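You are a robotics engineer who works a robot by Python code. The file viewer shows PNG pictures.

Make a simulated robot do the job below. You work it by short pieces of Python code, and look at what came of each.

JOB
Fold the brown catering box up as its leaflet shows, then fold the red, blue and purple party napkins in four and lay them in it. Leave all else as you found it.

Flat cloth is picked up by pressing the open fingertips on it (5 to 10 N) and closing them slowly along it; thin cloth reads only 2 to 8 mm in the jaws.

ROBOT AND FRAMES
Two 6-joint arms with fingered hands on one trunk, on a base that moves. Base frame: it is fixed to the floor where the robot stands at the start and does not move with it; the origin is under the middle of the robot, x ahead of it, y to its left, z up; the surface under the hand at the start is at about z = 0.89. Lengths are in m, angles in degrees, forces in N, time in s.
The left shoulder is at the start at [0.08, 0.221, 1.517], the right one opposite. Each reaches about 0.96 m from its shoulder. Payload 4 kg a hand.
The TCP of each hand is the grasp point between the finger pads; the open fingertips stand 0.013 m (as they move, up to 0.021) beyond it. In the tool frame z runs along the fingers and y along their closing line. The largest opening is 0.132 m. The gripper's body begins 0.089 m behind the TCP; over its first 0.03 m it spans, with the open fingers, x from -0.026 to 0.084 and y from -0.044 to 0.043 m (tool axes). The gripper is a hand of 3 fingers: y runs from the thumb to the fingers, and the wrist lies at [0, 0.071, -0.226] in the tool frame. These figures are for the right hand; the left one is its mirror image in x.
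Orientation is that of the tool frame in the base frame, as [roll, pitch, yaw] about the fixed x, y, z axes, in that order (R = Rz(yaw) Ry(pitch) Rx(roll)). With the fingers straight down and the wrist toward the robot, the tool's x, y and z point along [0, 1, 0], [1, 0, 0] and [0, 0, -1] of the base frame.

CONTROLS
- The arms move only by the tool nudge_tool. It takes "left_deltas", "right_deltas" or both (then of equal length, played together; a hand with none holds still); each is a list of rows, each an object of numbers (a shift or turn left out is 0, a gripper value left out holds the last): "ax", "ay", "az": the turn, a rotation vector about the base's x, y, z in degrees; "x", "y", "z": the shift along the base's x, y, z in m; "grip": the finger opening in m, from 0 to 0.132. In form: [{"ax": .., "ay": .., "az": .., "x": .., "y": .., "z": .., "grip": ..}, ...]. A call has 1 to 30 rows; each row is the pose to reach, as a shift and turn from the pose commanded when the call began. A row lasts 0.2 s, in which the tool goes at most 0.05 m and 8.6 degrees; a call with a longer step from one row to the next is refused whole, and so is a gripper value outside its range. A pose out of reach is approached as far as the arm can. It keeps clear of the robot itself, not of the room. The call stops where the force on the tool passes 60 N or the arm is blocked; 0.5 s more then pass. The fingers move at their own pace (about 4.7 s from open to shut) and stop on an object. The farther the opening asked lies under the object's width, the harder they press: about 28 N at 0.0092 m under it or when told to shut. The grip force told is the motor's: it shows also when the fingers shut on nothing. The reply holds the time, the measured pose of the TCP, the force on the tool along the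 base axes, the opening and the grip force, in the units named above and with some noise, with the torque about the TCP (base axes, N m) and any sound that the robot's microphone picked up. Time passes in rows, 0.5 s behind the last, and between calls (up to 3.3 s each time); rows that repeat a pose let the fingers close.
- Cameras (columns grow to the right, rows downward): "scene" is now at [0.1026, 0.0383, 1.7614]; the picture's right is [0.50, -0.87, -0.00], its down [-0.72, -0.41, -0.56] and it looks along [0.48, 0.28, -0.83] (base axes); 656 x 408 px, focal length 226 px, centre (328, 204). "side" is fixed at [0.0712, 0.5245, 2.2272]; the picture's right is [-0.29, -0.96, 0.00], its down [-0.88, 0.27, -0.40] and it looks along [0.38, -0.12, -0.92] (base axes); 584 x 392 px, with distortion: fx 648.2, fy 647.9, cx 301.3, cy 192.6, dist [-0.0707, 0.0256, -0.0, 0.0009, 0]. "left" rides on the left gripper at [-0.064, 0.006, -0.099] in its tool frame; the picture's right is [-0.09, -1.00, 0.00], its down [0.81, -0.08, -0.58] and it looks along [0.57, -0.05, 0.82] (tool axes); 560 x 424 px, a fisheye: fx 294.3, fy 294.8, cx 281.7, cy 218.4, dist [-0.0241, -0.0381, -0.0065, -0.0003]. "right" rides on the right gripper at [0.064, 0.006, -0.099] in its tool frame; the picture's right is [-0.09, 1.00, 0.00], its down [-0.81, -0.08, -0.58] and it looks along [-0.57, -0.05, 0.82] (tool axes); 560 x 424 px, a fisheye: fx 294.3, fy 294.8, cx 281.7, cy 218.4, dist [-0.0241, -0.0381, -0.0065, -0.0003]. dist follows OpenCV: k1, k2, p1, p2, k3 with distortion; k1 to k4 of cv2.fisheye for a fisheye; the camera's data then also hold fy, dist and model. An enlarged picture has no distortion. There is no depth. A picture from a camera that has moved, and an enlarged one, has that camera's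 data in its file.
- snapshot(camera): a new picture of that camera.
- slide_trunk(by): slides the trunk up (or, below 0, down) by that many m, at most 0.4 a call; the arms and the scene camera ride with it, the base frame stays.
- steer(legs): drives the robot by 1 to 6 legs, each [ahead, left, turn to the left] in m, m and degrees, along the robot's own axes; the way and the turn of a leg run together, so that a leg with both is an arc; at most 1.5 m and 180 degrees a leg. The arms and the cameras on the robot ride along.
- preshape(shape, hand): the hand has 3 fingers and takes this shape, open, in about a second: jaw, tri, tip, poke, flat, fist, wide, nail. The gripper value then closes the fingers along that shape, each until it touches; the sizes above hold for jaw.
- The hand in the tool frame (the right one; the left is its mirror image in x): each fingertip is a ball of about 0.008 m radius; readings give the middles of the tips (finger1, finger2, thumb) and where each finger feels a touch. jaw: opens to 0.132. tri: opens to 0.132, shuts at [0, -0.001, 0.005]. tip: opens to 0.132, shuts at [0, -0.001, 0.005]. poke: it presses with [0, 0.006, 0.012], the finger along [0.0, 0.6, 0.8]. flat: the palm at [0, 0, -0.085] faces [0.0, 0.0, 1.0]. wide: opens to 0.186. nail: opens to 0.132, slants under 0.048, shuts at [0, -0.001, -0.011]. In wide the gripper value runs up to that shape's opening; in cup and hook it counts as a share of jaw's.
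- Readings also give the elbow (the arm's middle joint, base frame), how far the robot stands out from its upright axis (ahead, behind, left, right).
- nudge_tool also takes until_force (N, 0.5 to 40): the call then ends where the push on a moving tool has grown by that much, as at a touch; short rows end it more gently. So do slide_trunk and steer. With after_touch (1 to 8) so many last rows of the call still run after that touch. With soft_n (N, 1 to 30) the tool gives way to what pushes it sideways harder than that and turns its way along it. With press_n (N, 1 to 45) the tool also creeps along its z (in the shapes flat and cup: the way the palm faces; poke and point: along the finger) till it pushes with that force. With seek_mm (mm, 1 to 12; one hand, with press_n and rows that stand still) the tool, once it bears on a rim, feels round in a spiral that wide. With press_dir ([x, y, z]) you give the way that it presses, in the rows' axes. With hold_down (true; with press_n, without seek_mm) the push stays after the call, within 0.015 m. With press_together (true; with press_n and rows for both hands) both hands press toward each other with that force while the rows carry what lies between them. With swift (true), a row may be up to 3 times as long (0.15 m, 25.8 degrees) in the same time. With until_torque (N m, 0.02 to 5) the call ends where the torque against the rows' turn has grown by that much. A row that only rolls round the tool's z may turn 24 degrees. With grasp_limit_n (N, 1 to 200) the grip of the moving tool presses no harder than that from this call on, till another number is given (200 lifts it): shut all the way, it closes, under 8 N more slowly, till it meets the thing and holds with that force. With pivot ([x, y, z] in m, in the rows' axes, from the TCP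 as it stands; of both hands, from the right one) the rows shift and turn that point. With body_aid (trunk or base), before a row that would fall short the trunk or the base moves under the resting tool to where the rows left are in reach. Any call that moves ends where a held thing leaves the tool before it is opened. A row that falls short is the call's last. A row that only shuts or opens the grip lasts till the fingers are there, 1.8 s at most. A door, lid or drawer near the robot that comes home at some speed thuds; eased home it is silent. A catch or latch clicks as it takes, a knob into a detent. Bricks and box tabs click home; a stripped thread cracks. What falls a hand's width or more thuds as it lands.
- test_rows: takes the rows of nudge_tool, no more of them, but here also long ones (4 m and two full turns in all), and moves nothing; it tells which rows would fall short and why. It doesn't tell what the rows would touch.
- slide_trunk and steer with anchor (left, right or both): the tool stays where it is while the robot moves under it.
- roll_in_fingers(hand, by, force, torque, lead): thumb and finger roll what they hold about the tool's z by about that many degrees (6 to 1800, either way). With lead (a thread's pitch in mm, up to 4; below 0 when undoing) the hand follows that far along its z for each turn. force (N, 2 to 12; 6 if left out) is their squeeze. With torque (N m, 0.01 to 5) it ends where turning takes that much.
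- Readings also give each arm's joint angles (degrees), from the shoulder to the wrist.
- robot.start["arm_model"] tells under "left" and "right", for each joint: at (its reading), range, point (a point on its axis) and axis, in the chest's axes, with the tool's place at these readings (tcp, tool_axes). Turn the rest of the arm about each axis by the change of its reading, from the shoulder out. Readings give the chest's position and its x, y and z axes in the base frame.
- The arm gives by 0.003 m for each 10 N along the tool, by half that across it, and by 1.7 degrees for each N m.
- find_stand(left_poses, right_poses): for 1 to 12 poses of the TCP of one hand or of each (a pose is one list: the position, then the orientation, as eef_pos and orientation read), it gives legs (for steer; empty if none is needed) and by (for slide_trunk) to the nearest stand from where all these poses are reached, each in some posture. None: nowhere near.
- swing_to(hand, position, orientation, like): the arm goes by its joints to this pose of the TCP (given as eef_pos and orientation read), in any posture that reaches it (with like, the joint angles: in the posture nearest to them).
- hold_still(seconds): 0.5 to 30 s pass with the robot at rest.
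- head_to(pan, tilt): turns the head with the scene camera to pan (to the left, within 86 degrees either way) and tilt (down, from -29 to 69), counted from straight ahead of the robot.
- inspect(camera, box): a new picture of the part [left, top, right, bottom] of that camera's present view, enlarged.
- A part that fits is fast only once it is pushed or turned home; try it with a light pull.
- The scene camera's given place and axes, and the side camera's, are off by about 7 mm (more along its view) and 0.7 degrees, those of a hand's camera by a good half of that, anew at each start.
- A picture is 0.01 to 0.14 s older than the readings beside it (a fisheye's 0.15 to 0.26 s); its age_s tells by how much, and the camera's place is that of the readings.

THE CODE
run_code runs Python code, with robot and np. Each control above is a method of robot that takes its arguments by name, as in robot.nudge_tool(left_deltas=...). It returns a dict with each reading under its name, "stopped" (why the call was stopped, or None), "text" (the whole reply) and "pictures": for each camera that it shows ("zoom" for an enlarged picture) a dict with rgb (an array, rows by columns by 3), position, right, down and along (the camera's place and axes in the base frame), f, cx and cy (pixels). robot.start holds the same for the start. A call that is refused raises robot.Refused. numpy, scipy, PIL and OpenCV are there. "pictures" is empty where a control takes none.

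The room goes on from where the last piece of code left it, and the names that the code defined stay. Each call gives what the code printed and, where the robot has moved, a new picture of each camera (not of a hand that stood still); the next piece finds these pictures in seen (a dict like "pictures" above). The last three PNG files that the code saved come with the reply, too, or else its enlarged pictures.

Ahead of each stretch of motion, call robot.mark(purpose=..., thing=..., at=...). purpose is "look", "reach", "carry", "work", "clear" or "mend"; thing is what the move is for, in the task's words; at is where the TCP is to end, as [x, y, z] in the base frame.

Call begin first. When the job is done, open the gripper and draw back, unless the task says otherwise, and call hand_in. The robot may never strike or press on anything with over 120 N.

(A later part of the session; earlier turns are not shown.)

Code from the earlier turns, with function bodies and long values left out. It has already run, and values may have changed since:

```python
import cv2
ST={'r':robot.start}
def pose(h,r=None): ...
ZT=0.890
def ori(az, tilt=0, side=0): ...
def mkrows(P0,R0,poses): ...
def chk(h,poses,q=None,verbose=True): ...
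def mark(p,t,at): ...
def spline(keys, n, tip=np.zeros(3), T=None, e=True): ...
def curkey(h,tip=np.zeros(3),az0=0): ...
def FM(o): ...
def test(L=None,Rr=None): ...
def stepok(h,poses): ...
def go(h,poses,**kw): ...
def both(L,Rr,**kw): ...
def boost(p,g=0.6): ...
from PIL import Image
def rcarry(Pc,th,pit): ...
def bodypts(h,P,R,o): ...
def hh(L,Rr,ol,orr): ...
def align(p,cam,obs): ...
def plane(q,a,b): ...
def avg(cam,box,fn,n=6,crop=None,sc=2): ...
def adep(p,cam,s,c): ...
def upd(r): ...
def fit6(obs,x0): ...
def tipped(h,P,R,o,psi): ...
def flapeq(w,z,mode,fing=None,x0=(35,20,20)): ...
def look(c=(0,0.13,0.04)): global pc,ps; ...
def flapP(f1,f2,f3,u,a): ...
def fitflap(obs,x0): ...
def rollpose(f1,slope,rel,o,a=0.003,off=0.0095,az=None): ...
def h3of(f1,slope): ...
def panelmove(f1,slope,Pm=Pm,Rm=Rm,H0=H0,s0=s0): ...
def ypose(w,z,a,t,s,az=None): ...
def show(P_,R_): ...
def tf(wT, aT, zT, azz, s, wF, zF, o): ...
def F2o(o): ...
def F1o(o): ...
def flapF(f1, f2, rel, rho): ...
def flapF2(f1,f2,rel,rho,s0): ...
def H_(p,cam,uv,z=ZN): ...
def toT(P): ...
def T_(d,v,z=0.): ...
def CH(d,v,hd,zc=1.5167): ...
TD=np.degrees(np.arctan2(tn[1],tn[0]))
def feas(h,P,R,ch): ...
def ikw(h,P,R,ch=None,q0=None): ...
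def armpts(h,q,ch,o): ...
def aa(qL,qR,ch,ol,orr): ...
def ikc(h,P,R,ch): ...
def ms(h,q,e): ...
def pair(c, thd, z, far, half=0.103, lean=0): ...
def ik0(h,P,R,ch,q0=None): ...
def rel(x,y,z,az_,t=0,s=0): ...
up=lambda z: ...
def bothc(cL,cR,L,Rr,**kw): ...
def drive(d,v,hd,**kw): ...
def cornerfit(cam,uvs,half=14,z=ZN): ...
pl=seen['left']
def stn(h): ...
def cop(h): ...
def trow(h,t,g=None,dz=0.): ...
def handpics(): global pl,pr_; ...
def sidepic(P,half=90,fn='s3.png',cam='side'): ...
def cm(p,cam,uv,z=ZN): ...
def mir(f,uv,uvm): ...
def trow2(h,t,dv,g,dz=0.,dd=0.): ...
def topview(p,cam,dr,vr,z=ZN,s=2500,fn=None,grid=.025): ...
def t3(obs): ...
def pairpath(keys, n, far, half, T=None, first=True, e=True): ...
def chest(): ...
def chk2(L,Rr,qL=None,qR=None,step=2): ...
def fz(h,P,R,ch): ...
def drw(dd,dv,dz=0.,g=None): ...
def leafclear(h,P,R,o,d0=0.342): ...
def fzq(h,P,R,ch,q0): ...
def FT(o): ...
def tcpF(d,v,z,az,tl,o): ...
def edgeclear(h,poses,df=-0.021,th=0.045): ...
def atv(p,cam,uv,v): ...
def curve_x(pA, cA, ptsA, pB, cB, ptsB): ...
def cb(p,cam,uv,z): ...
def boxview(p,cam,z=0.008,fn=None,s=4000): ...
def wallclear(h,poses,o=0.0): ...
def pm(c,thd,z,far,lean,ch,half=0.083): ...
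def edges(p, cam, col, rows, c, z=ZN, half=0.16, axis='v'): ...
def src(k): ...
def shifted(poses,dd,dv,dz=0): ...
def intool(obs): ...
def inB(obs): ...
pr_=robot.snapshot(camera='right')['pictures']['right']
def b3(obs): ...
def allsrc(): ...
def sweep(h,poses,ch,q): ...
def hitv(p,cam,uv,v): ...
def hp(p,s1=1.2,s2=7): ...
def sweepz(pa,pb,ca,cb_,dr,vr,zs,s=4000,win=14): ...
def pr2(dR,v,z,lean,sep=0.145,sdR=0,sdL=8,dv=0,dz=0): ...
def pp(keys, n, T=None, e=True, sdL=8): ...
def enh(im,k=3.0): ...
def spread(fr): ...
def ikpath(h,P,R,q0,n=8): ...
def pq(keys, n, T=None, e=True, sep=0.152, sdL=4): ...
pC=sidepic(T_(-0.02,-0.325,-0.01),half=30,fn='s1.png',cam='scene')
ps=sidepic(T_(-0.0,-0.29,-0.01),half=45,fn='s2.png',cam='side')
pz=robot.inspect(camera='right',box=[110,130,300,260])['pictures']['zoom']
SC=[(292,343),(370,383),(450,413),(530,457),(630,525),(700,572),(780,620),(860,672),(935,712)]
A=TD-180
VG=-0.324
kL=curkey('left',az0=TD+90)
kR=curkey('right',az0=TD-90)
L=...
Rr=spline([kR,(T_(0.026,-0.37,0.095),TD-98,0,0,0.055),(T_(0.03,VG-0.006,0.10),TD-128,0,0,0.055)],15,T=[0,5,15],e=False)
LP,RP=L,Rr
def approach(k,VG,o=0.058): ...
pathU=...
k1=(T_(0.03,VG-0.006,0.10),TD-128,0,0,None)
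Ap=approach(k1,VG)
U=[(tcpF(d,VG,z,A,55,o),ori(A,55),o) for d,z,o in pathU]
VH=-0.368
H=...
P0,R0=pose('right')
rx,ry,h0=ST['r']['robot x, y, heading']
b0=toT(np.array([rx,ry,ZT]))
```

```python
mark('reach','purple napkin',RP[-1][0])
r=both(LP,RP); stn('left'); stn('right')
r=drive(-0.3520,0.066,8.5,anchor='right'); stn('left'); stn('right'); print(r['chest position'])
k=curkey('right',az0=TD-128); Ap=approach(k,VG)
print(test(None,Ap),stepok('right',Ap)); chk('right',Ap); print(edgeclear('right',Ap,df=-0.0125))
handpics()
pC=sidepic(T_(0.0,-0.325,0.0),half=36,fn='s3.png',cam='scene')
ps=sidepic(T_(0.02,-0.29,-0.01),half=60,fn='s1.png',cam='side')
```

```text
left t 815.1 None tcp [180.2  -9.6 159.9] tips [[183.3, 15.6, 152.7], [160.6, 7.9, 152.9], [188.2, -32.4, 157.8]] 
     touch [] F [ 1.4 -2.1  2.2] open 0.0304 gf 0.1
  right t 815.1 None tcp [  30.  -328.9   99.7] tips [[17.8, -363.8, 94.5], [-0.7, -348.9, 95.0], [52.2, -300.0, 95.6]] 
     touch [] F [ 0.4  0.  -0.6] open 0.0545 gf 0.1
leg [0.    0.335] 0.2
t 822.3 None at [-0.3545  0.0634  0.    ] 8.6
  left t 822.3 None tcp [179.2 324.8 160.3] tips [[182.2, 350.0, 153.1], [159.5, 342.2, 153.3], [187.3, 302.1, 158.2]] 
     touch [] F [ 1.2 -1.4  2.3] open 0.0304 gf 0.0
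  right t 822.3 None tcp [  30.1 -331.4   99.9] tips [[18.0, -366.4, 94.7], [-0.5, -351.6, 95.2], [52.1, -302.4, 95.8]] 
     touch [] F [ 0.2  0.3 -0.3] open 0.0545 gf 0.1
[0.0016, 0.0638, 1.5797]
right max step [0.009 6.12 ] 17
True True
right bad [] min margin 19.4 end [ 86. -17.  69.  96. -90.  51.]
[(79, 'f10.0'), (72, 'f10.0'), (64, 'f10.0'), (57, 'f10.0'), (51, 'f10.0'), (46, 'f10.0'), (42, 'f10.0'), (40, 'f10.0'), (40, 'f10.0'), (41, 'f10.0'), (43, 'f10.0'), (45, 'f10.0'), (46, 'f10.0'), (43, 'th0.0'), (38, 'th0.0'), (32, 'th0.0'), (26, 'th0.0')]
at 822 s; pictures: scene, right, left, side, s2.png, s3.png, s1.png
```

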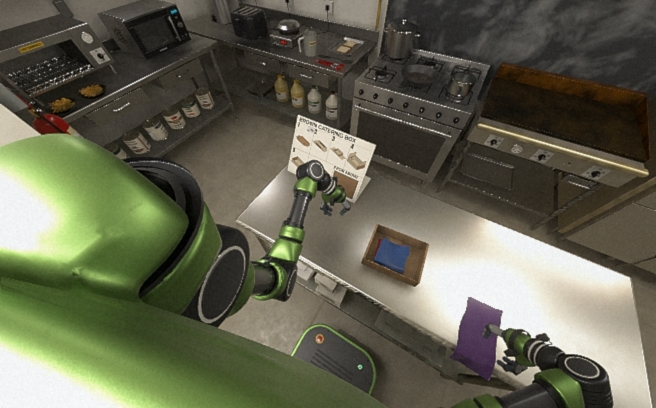

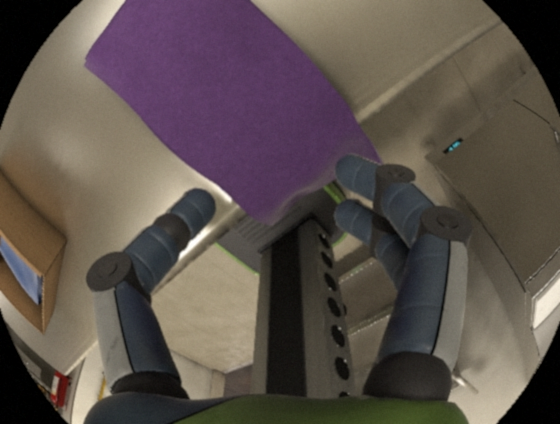

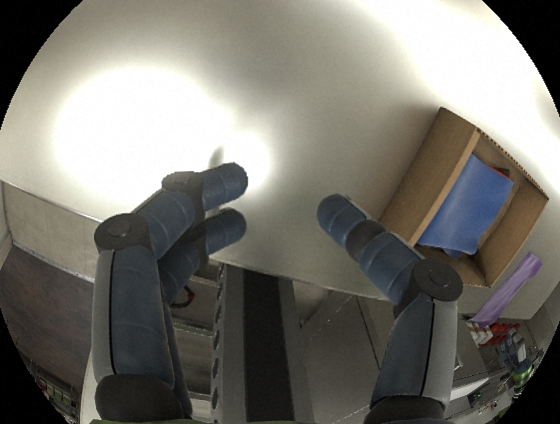

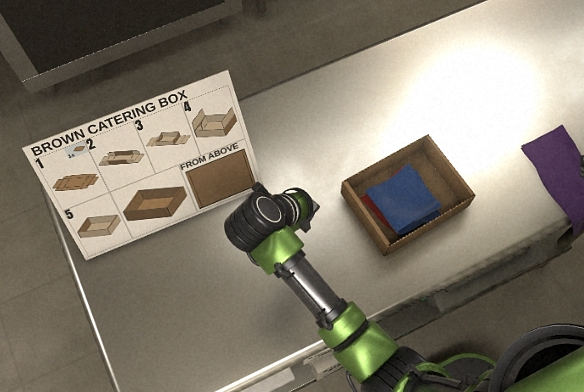

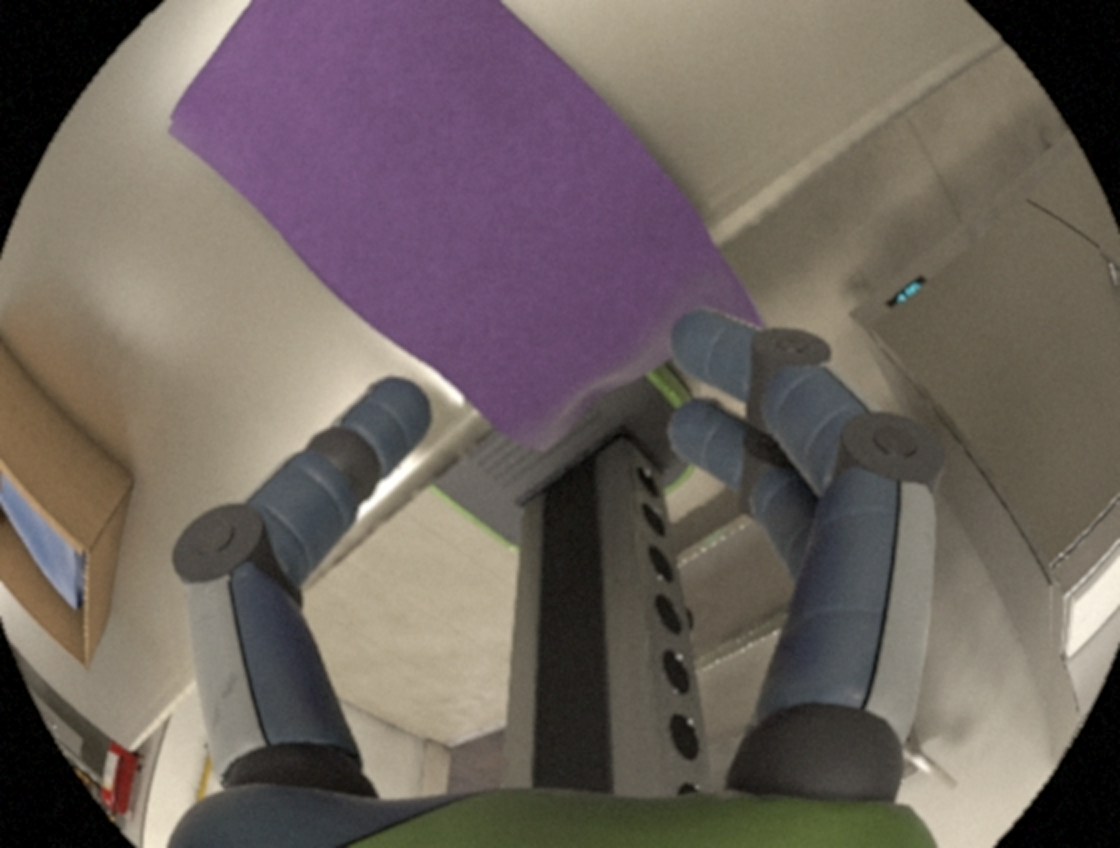

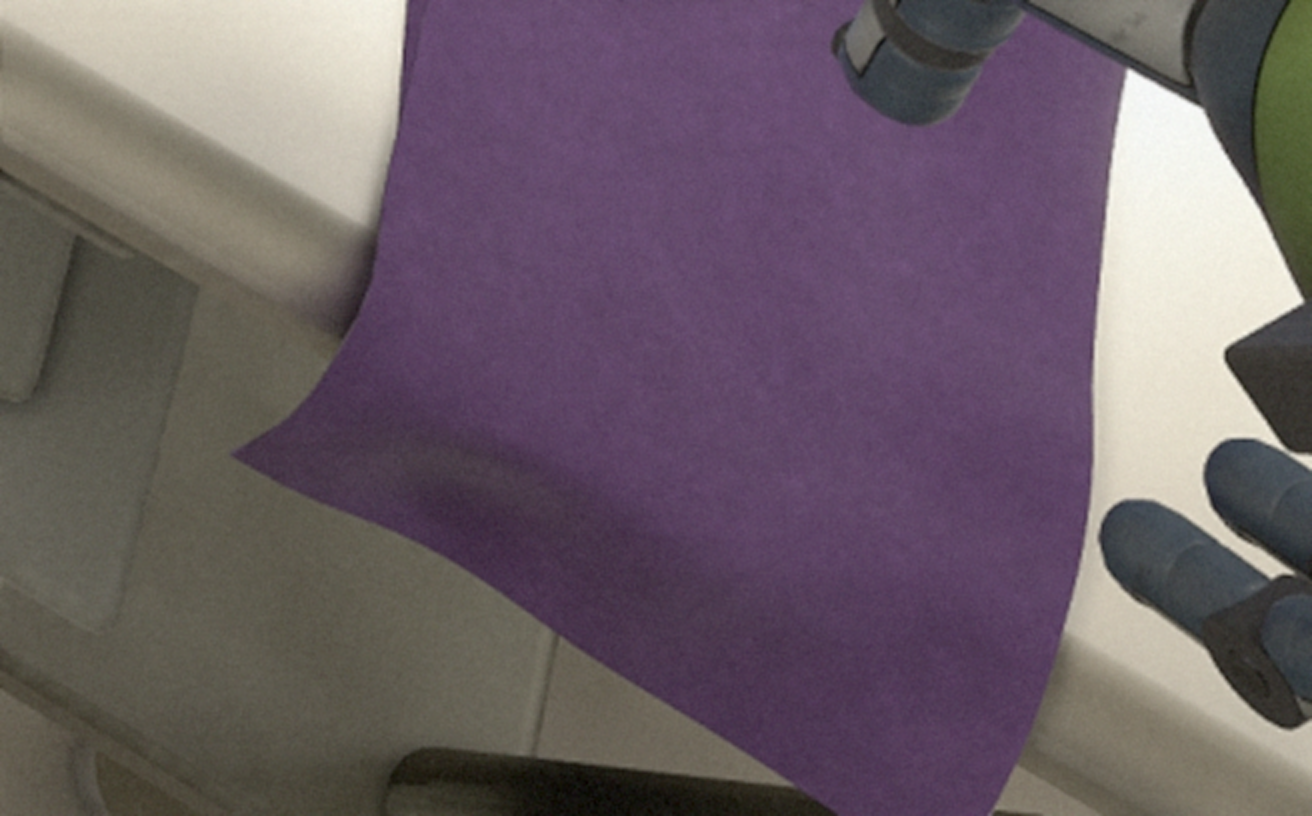

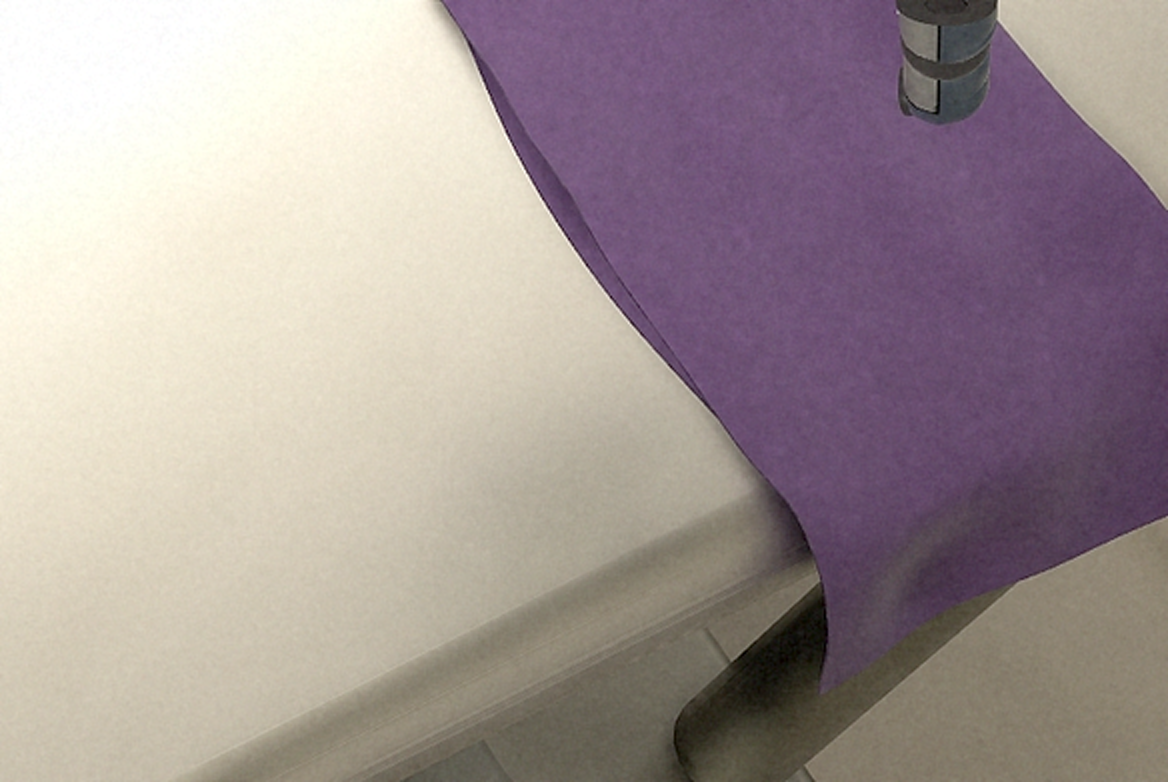

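```python
mark('reach','purple napkin',U[-1][0])
r=go('right',Ap); stn('right'); handpics()
pC=sidepic(T_(-0.02,-0.325,-0.01),half=34,fn='s3.png',cam='scene')
pz=robot.inspect(camera='right',box=[190,20,420,300])['pictures']['zoom']
Image.fromarray(cv2.resize(boost(pz,0.55),None,fx=2,fy=2,interpolation=cv2.INTER_CUBIC)).save('s1.png')
```

```text
right t 826.3 None tcp [ -37.9 -324.1    5.6] tips [[-54.9, -336.3, -27.8], [-54.8, -312.4, -27.1], [-13.4, -324.0, 34.1]] 
     touch [] F [-0.8 -0.3 -0.7] open 0.058 gf 0.0
at 826 s; pictures: scene, right, side, s2.png, s3.png, s1.png
```

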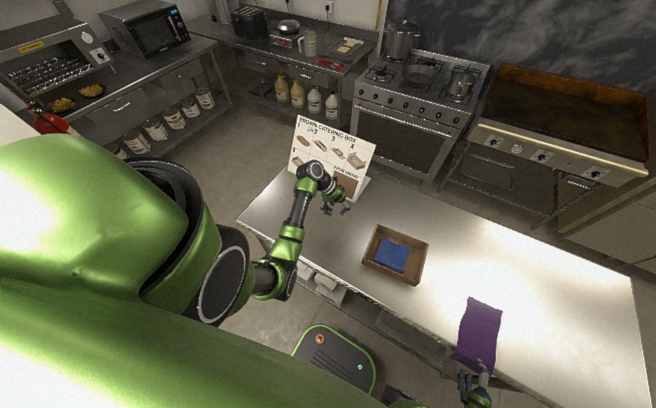

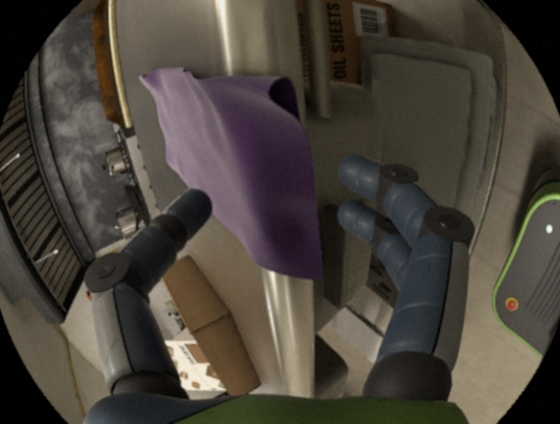

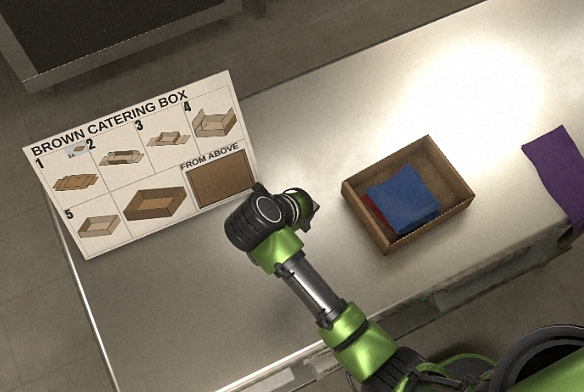

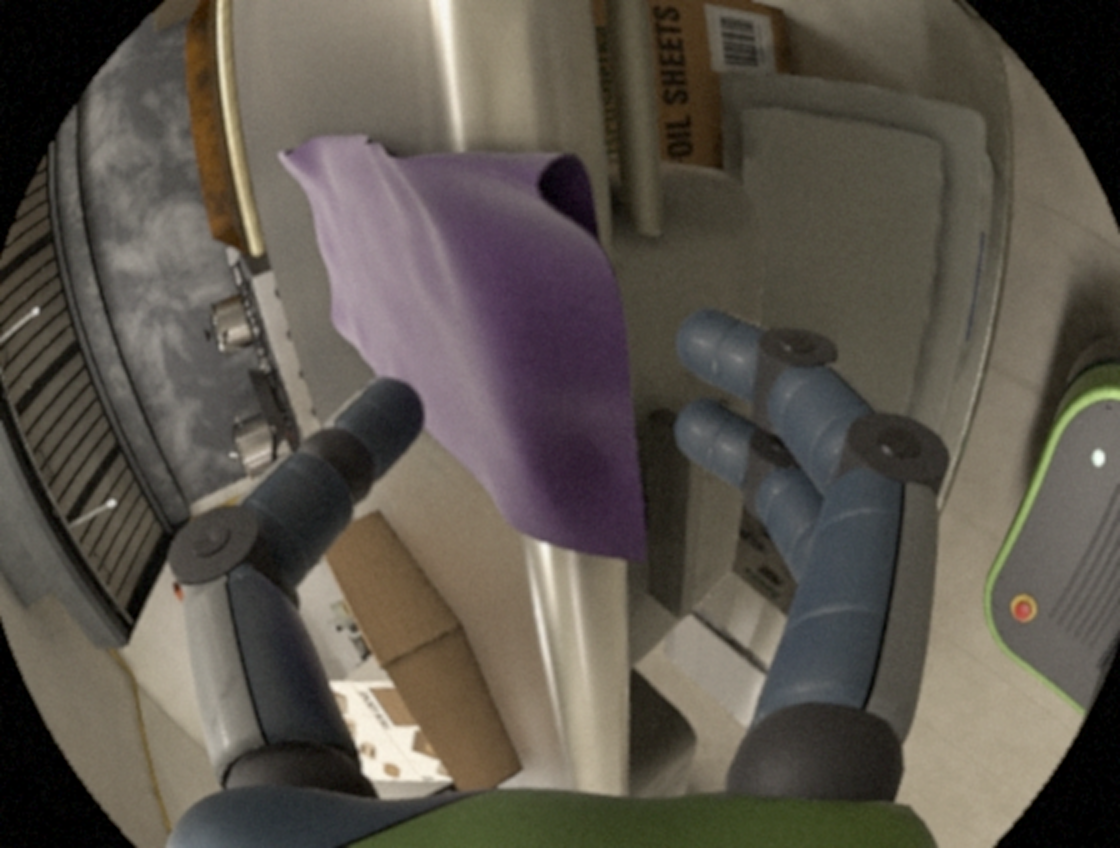

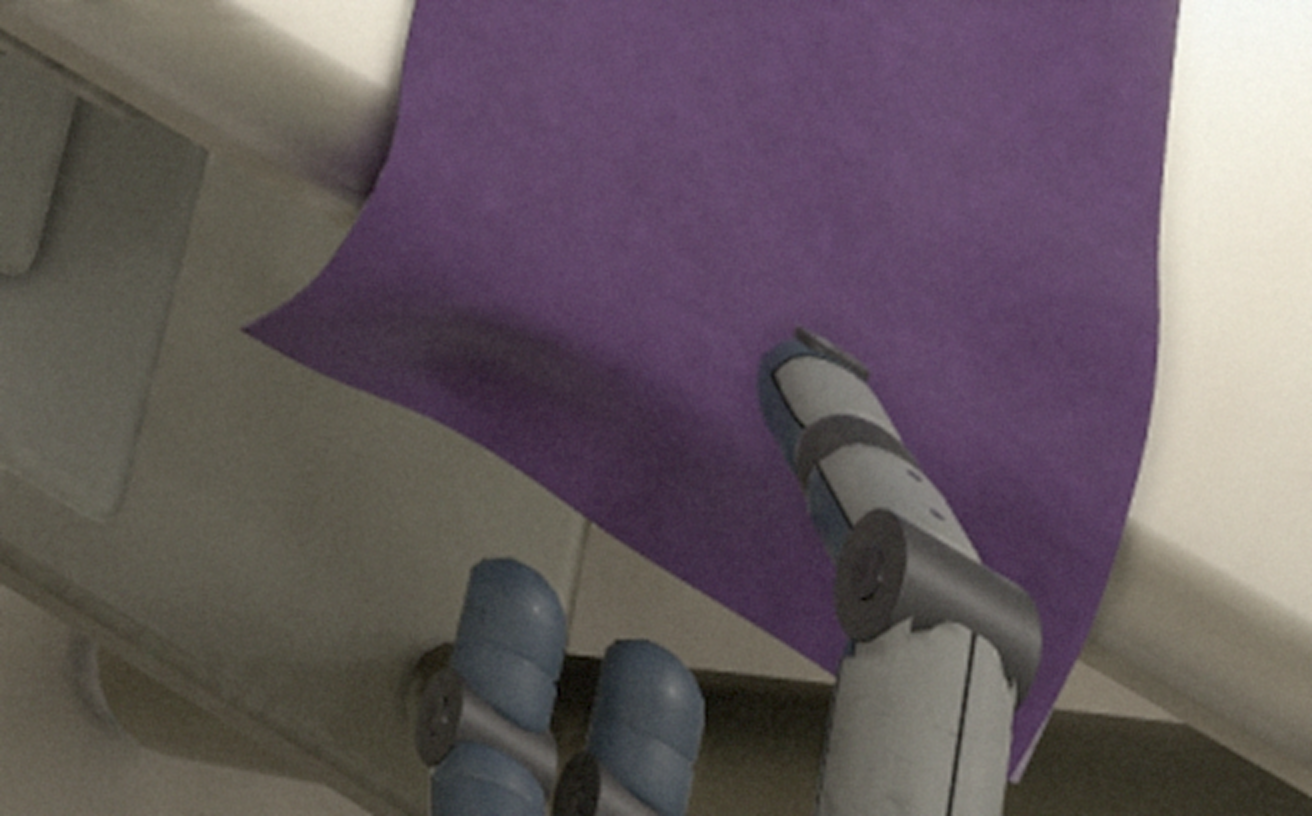

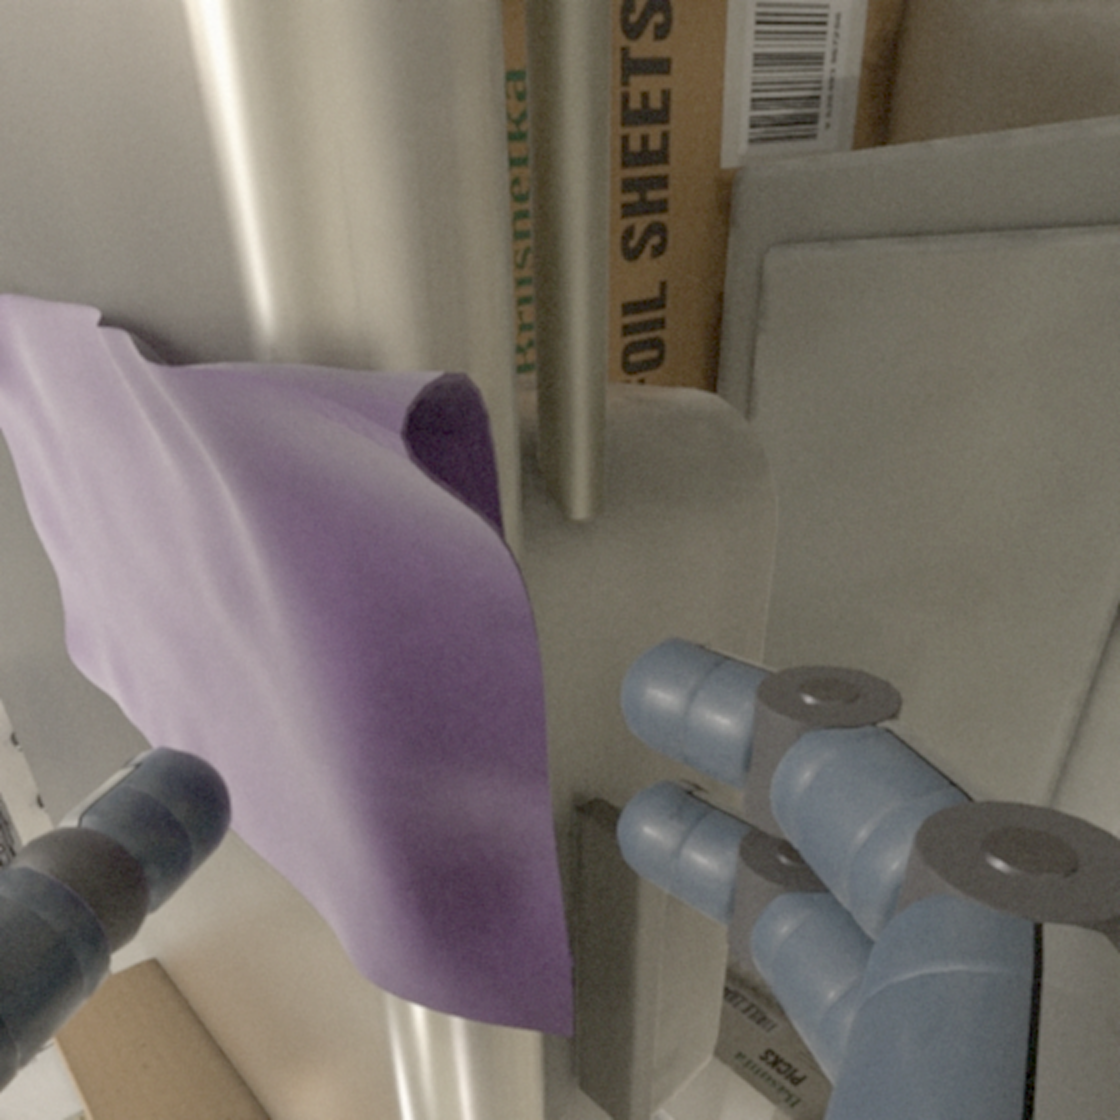

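```python
SC=[(242,329),(330,377),(430,415),(510,463),(590,518),(680,575),(770,635),(833,677)]
for x in curve_x(pz,'right',[(572,1034),(562,900),(552,800),(546,720),(538,640),(520,570)],pC,'scene',SC): print(x)
print(test(None,U),stepok('right',U)); print(edgeclear('right',U,df=-0.012))
```

```text
([-40.7, -258.7, -22.7], np.float64(0.4))
([-36.4, -289.0, -24.8], np.float64(0.1))
([-36.8, -312.0, -22.6], np.float64(0.0))
([-38.1, -328.2, -20.7], np.float64(0.1))
([-39.2, -342.2, -18.7], np.float64(0.0))
([-40.8, -353.8, -14.7], np.float64(0.0))
right max step [0.01  0.141] 15
True True
[(21, 'th0.0'), (18, 'f10.0'), (10, 'f10.0'), (6, 'f10.0'), (5, 'f20.0'), (6, 'f10.0'), (5, 'f10.0'), (5, 'f10.0'), (6, 'f10.0'), (8, 'f10.0'), (9, 'f10.0'), (9, 'f10.0'), (9, 'f10.0'), (9, 'f10.0'), (10, 'f10.0')]
at 826 s; pictures: scene, side
```

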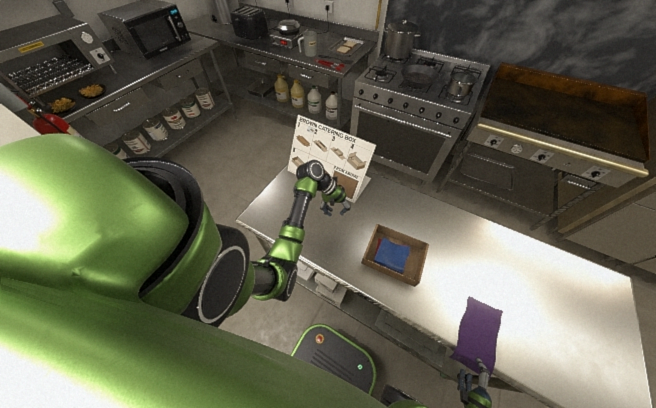

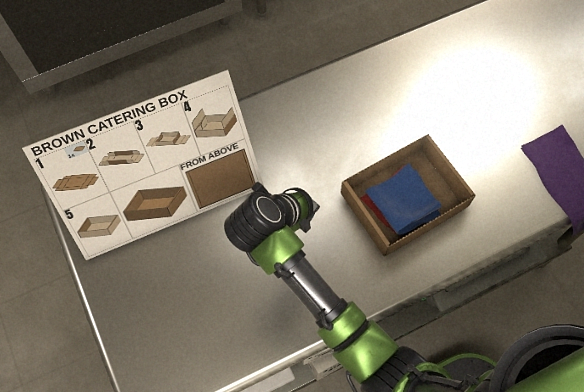

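```python
pathU=[(-0.047,-0.035,0.058),(-0.038,-0.0375,0.058),(-0.030,-0.036,0.058),(-0.0255,-0.029,0.057),(-0.025,-0.021,0.054),(-0.025,-0.013,0.050),(-0.025,-0.007,0.046),(-0.025,-0.002,0.041),(-0.025,0.003,0.036),(-0.025,0.008,0.031),(-0.0235,0.012,0.026),(-0.0215,0.014,0.021),(-0.0195,0.015,0.016),(-0.0175,0.016,0.011),(-0.016,0.017,0.006)]
U=[(tcpF(d,VG,z,A,55,o),ori(A,55),o) for d,z,o in pathU]
assert stepok('right',U)
r=go('right',U[:9]); stn('right'); handpics()
pC=sidepic(T_(-0.02,-0.325,-0.0),half=34,fn='s3.png',cam='scene')
pz=robot.inspect(camera='right',box=[190,20,420,300])['pictures']['zoom']
Image.fromarray(cv2.resize(boost(pz,0.55),None,fx=2,fy=2,interpolation=cv2.INTER_CUBIC)).save('s1.png')
```

```text
right max step [0.011 0.141] 15
  right t 828.7 None tcp [ -14.4 -324.1   26.7] tips [[-26.4, -336.0, 3.7], [-24.0, -312.2, 2.5], [4.2, -324.9, 44.9]] 
     touch [] F [-0.2  0.  -1.2] open 0.0377 gf 0.0
at 829 s; pictures: scene, right, side, s2.png, s3.png, s1.png
```

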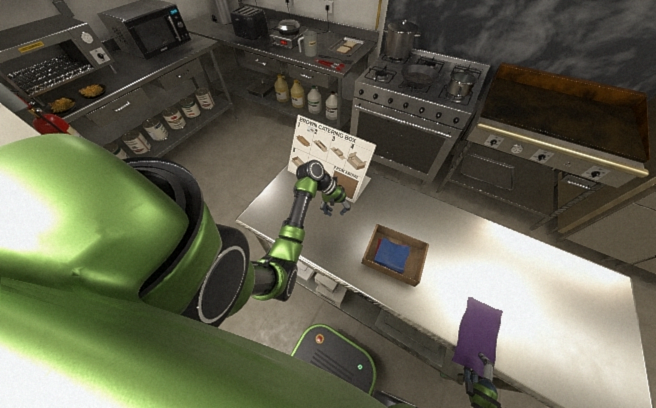

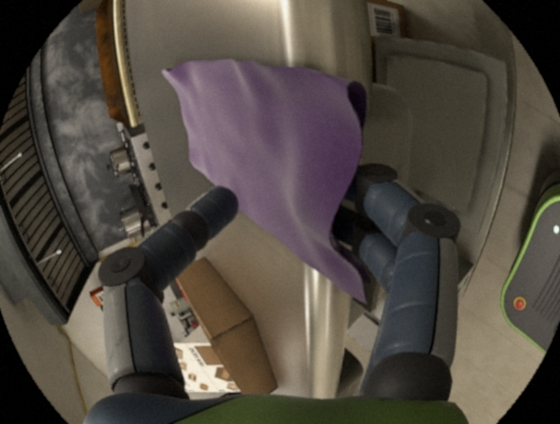

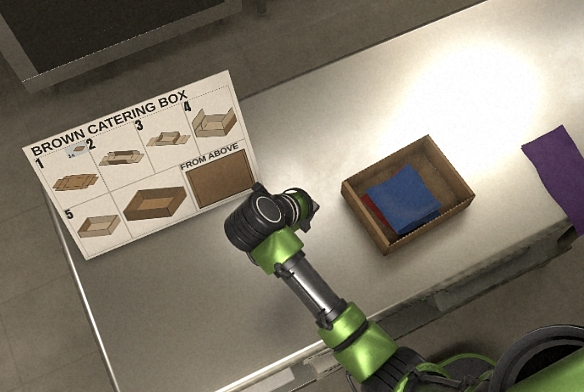

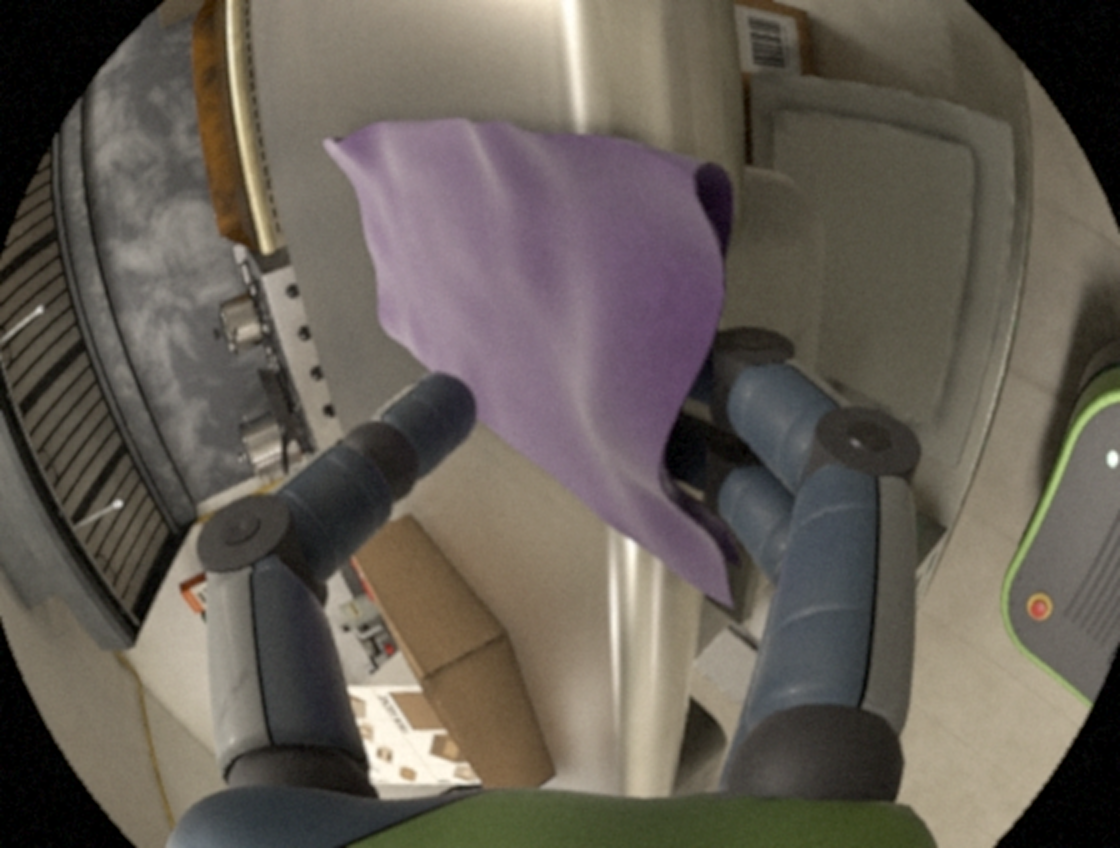

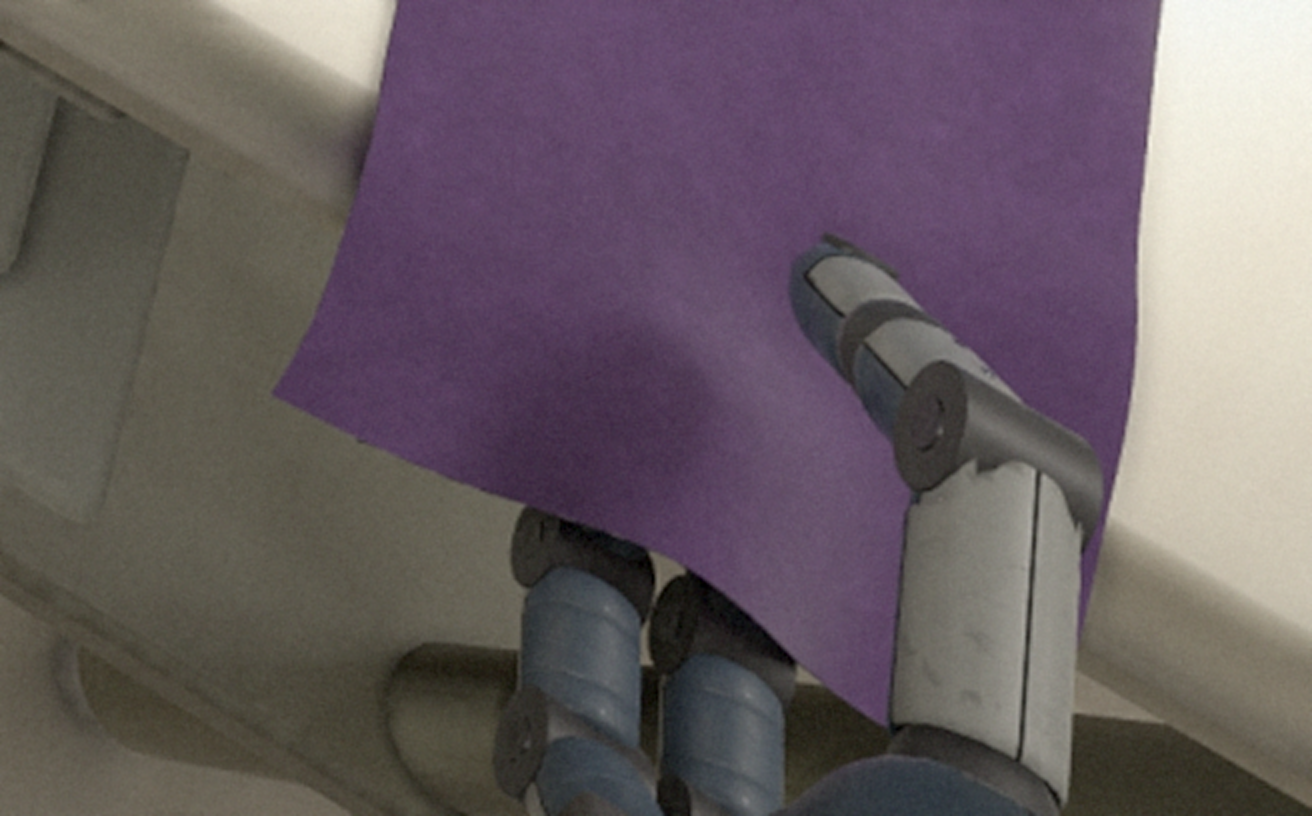

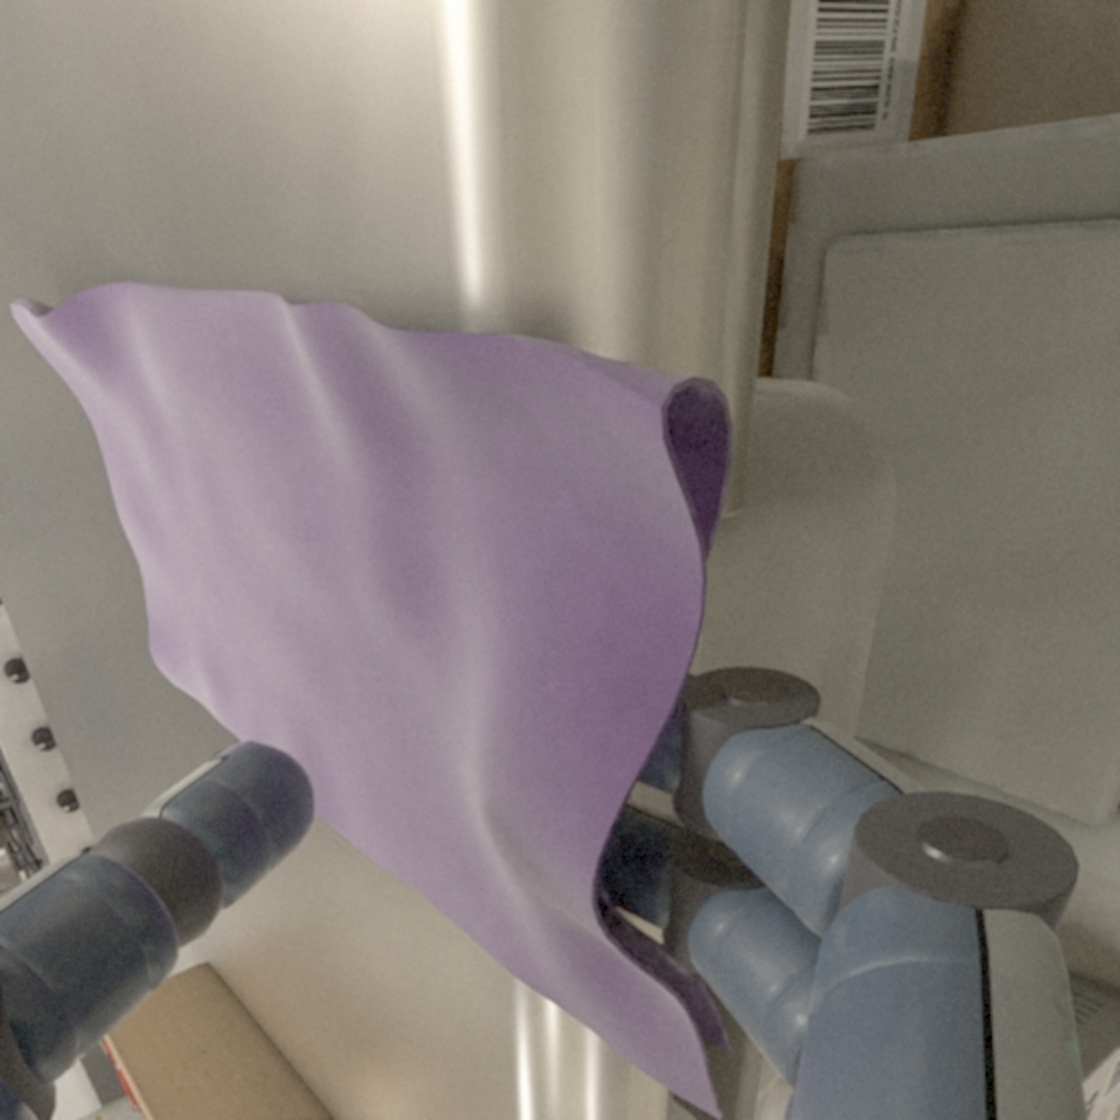

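```python
U2=U[9:]+[(U[-1][0],U[-1][1],0.0)]
r=go('right',U2,grasp_limit_n=10); stn('right'); handpics()
pC=sidepic(T_(-0.01,-0.325,0.01),half=34,fn='s3.png',cam='scene')
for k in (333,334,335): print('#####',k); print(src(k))
```

```text
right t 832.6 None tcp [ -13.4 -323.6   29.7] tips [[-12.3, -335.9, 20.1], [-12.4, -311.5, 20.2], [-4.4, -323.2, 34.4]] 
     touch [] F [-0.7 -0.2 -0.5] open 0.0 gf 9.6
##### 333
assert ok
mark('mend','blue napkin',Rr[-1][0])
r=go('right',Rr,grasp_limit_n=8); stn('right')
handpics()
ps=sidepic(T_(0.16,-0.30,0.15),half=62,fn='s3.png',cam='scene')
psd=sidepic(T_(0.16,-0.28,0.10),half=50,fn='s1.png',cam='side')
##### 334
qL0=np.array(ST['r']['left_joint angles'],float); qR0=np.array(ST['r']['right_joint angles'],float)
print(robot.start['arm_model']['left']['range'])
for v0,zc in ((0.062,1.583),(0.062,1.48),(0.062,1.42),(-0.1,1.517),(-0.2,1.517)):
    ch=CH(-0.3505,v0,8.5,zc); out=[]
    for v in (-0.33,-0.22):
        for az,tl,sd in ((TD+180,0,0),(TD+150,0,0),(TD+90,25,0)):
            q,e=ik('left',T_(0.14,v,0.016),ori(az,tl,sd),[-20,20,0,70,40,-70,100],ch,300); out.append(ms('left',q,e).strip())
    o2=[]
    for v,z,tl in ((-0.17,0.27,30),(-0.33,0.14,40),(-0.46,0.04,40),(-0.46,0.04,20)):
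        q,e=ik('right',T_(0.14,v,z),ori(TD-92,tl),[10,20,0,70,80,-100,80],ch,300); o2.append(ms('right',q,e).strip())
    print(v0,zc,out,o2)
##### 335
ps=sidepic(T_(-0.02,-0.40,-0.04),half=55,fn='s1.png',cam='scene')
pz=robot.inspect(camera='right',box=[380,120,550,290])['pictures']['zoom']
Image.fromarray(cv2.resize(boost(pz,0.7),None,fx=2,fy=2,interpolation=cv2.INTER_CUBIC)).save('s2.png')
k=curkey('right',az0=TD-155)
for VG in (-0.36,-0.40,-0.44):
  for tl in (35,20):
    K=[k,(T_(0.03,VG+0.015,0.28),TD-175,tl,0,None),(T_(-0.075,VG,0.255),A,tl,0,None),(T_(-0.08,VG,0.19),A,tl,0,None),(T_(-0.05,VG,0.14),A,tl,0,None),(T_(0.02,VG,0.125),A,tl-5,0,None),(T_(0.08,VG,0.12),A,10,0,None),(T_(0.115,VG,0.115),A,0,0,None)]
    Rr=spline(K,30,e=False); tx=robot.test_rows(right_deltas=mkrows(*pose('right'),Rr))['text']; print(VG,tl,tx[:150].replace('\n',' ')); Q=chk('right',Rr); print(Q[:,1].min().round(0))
at 833 s; pictures: scene, right, side, s1.png, s2.png, s3.png
```

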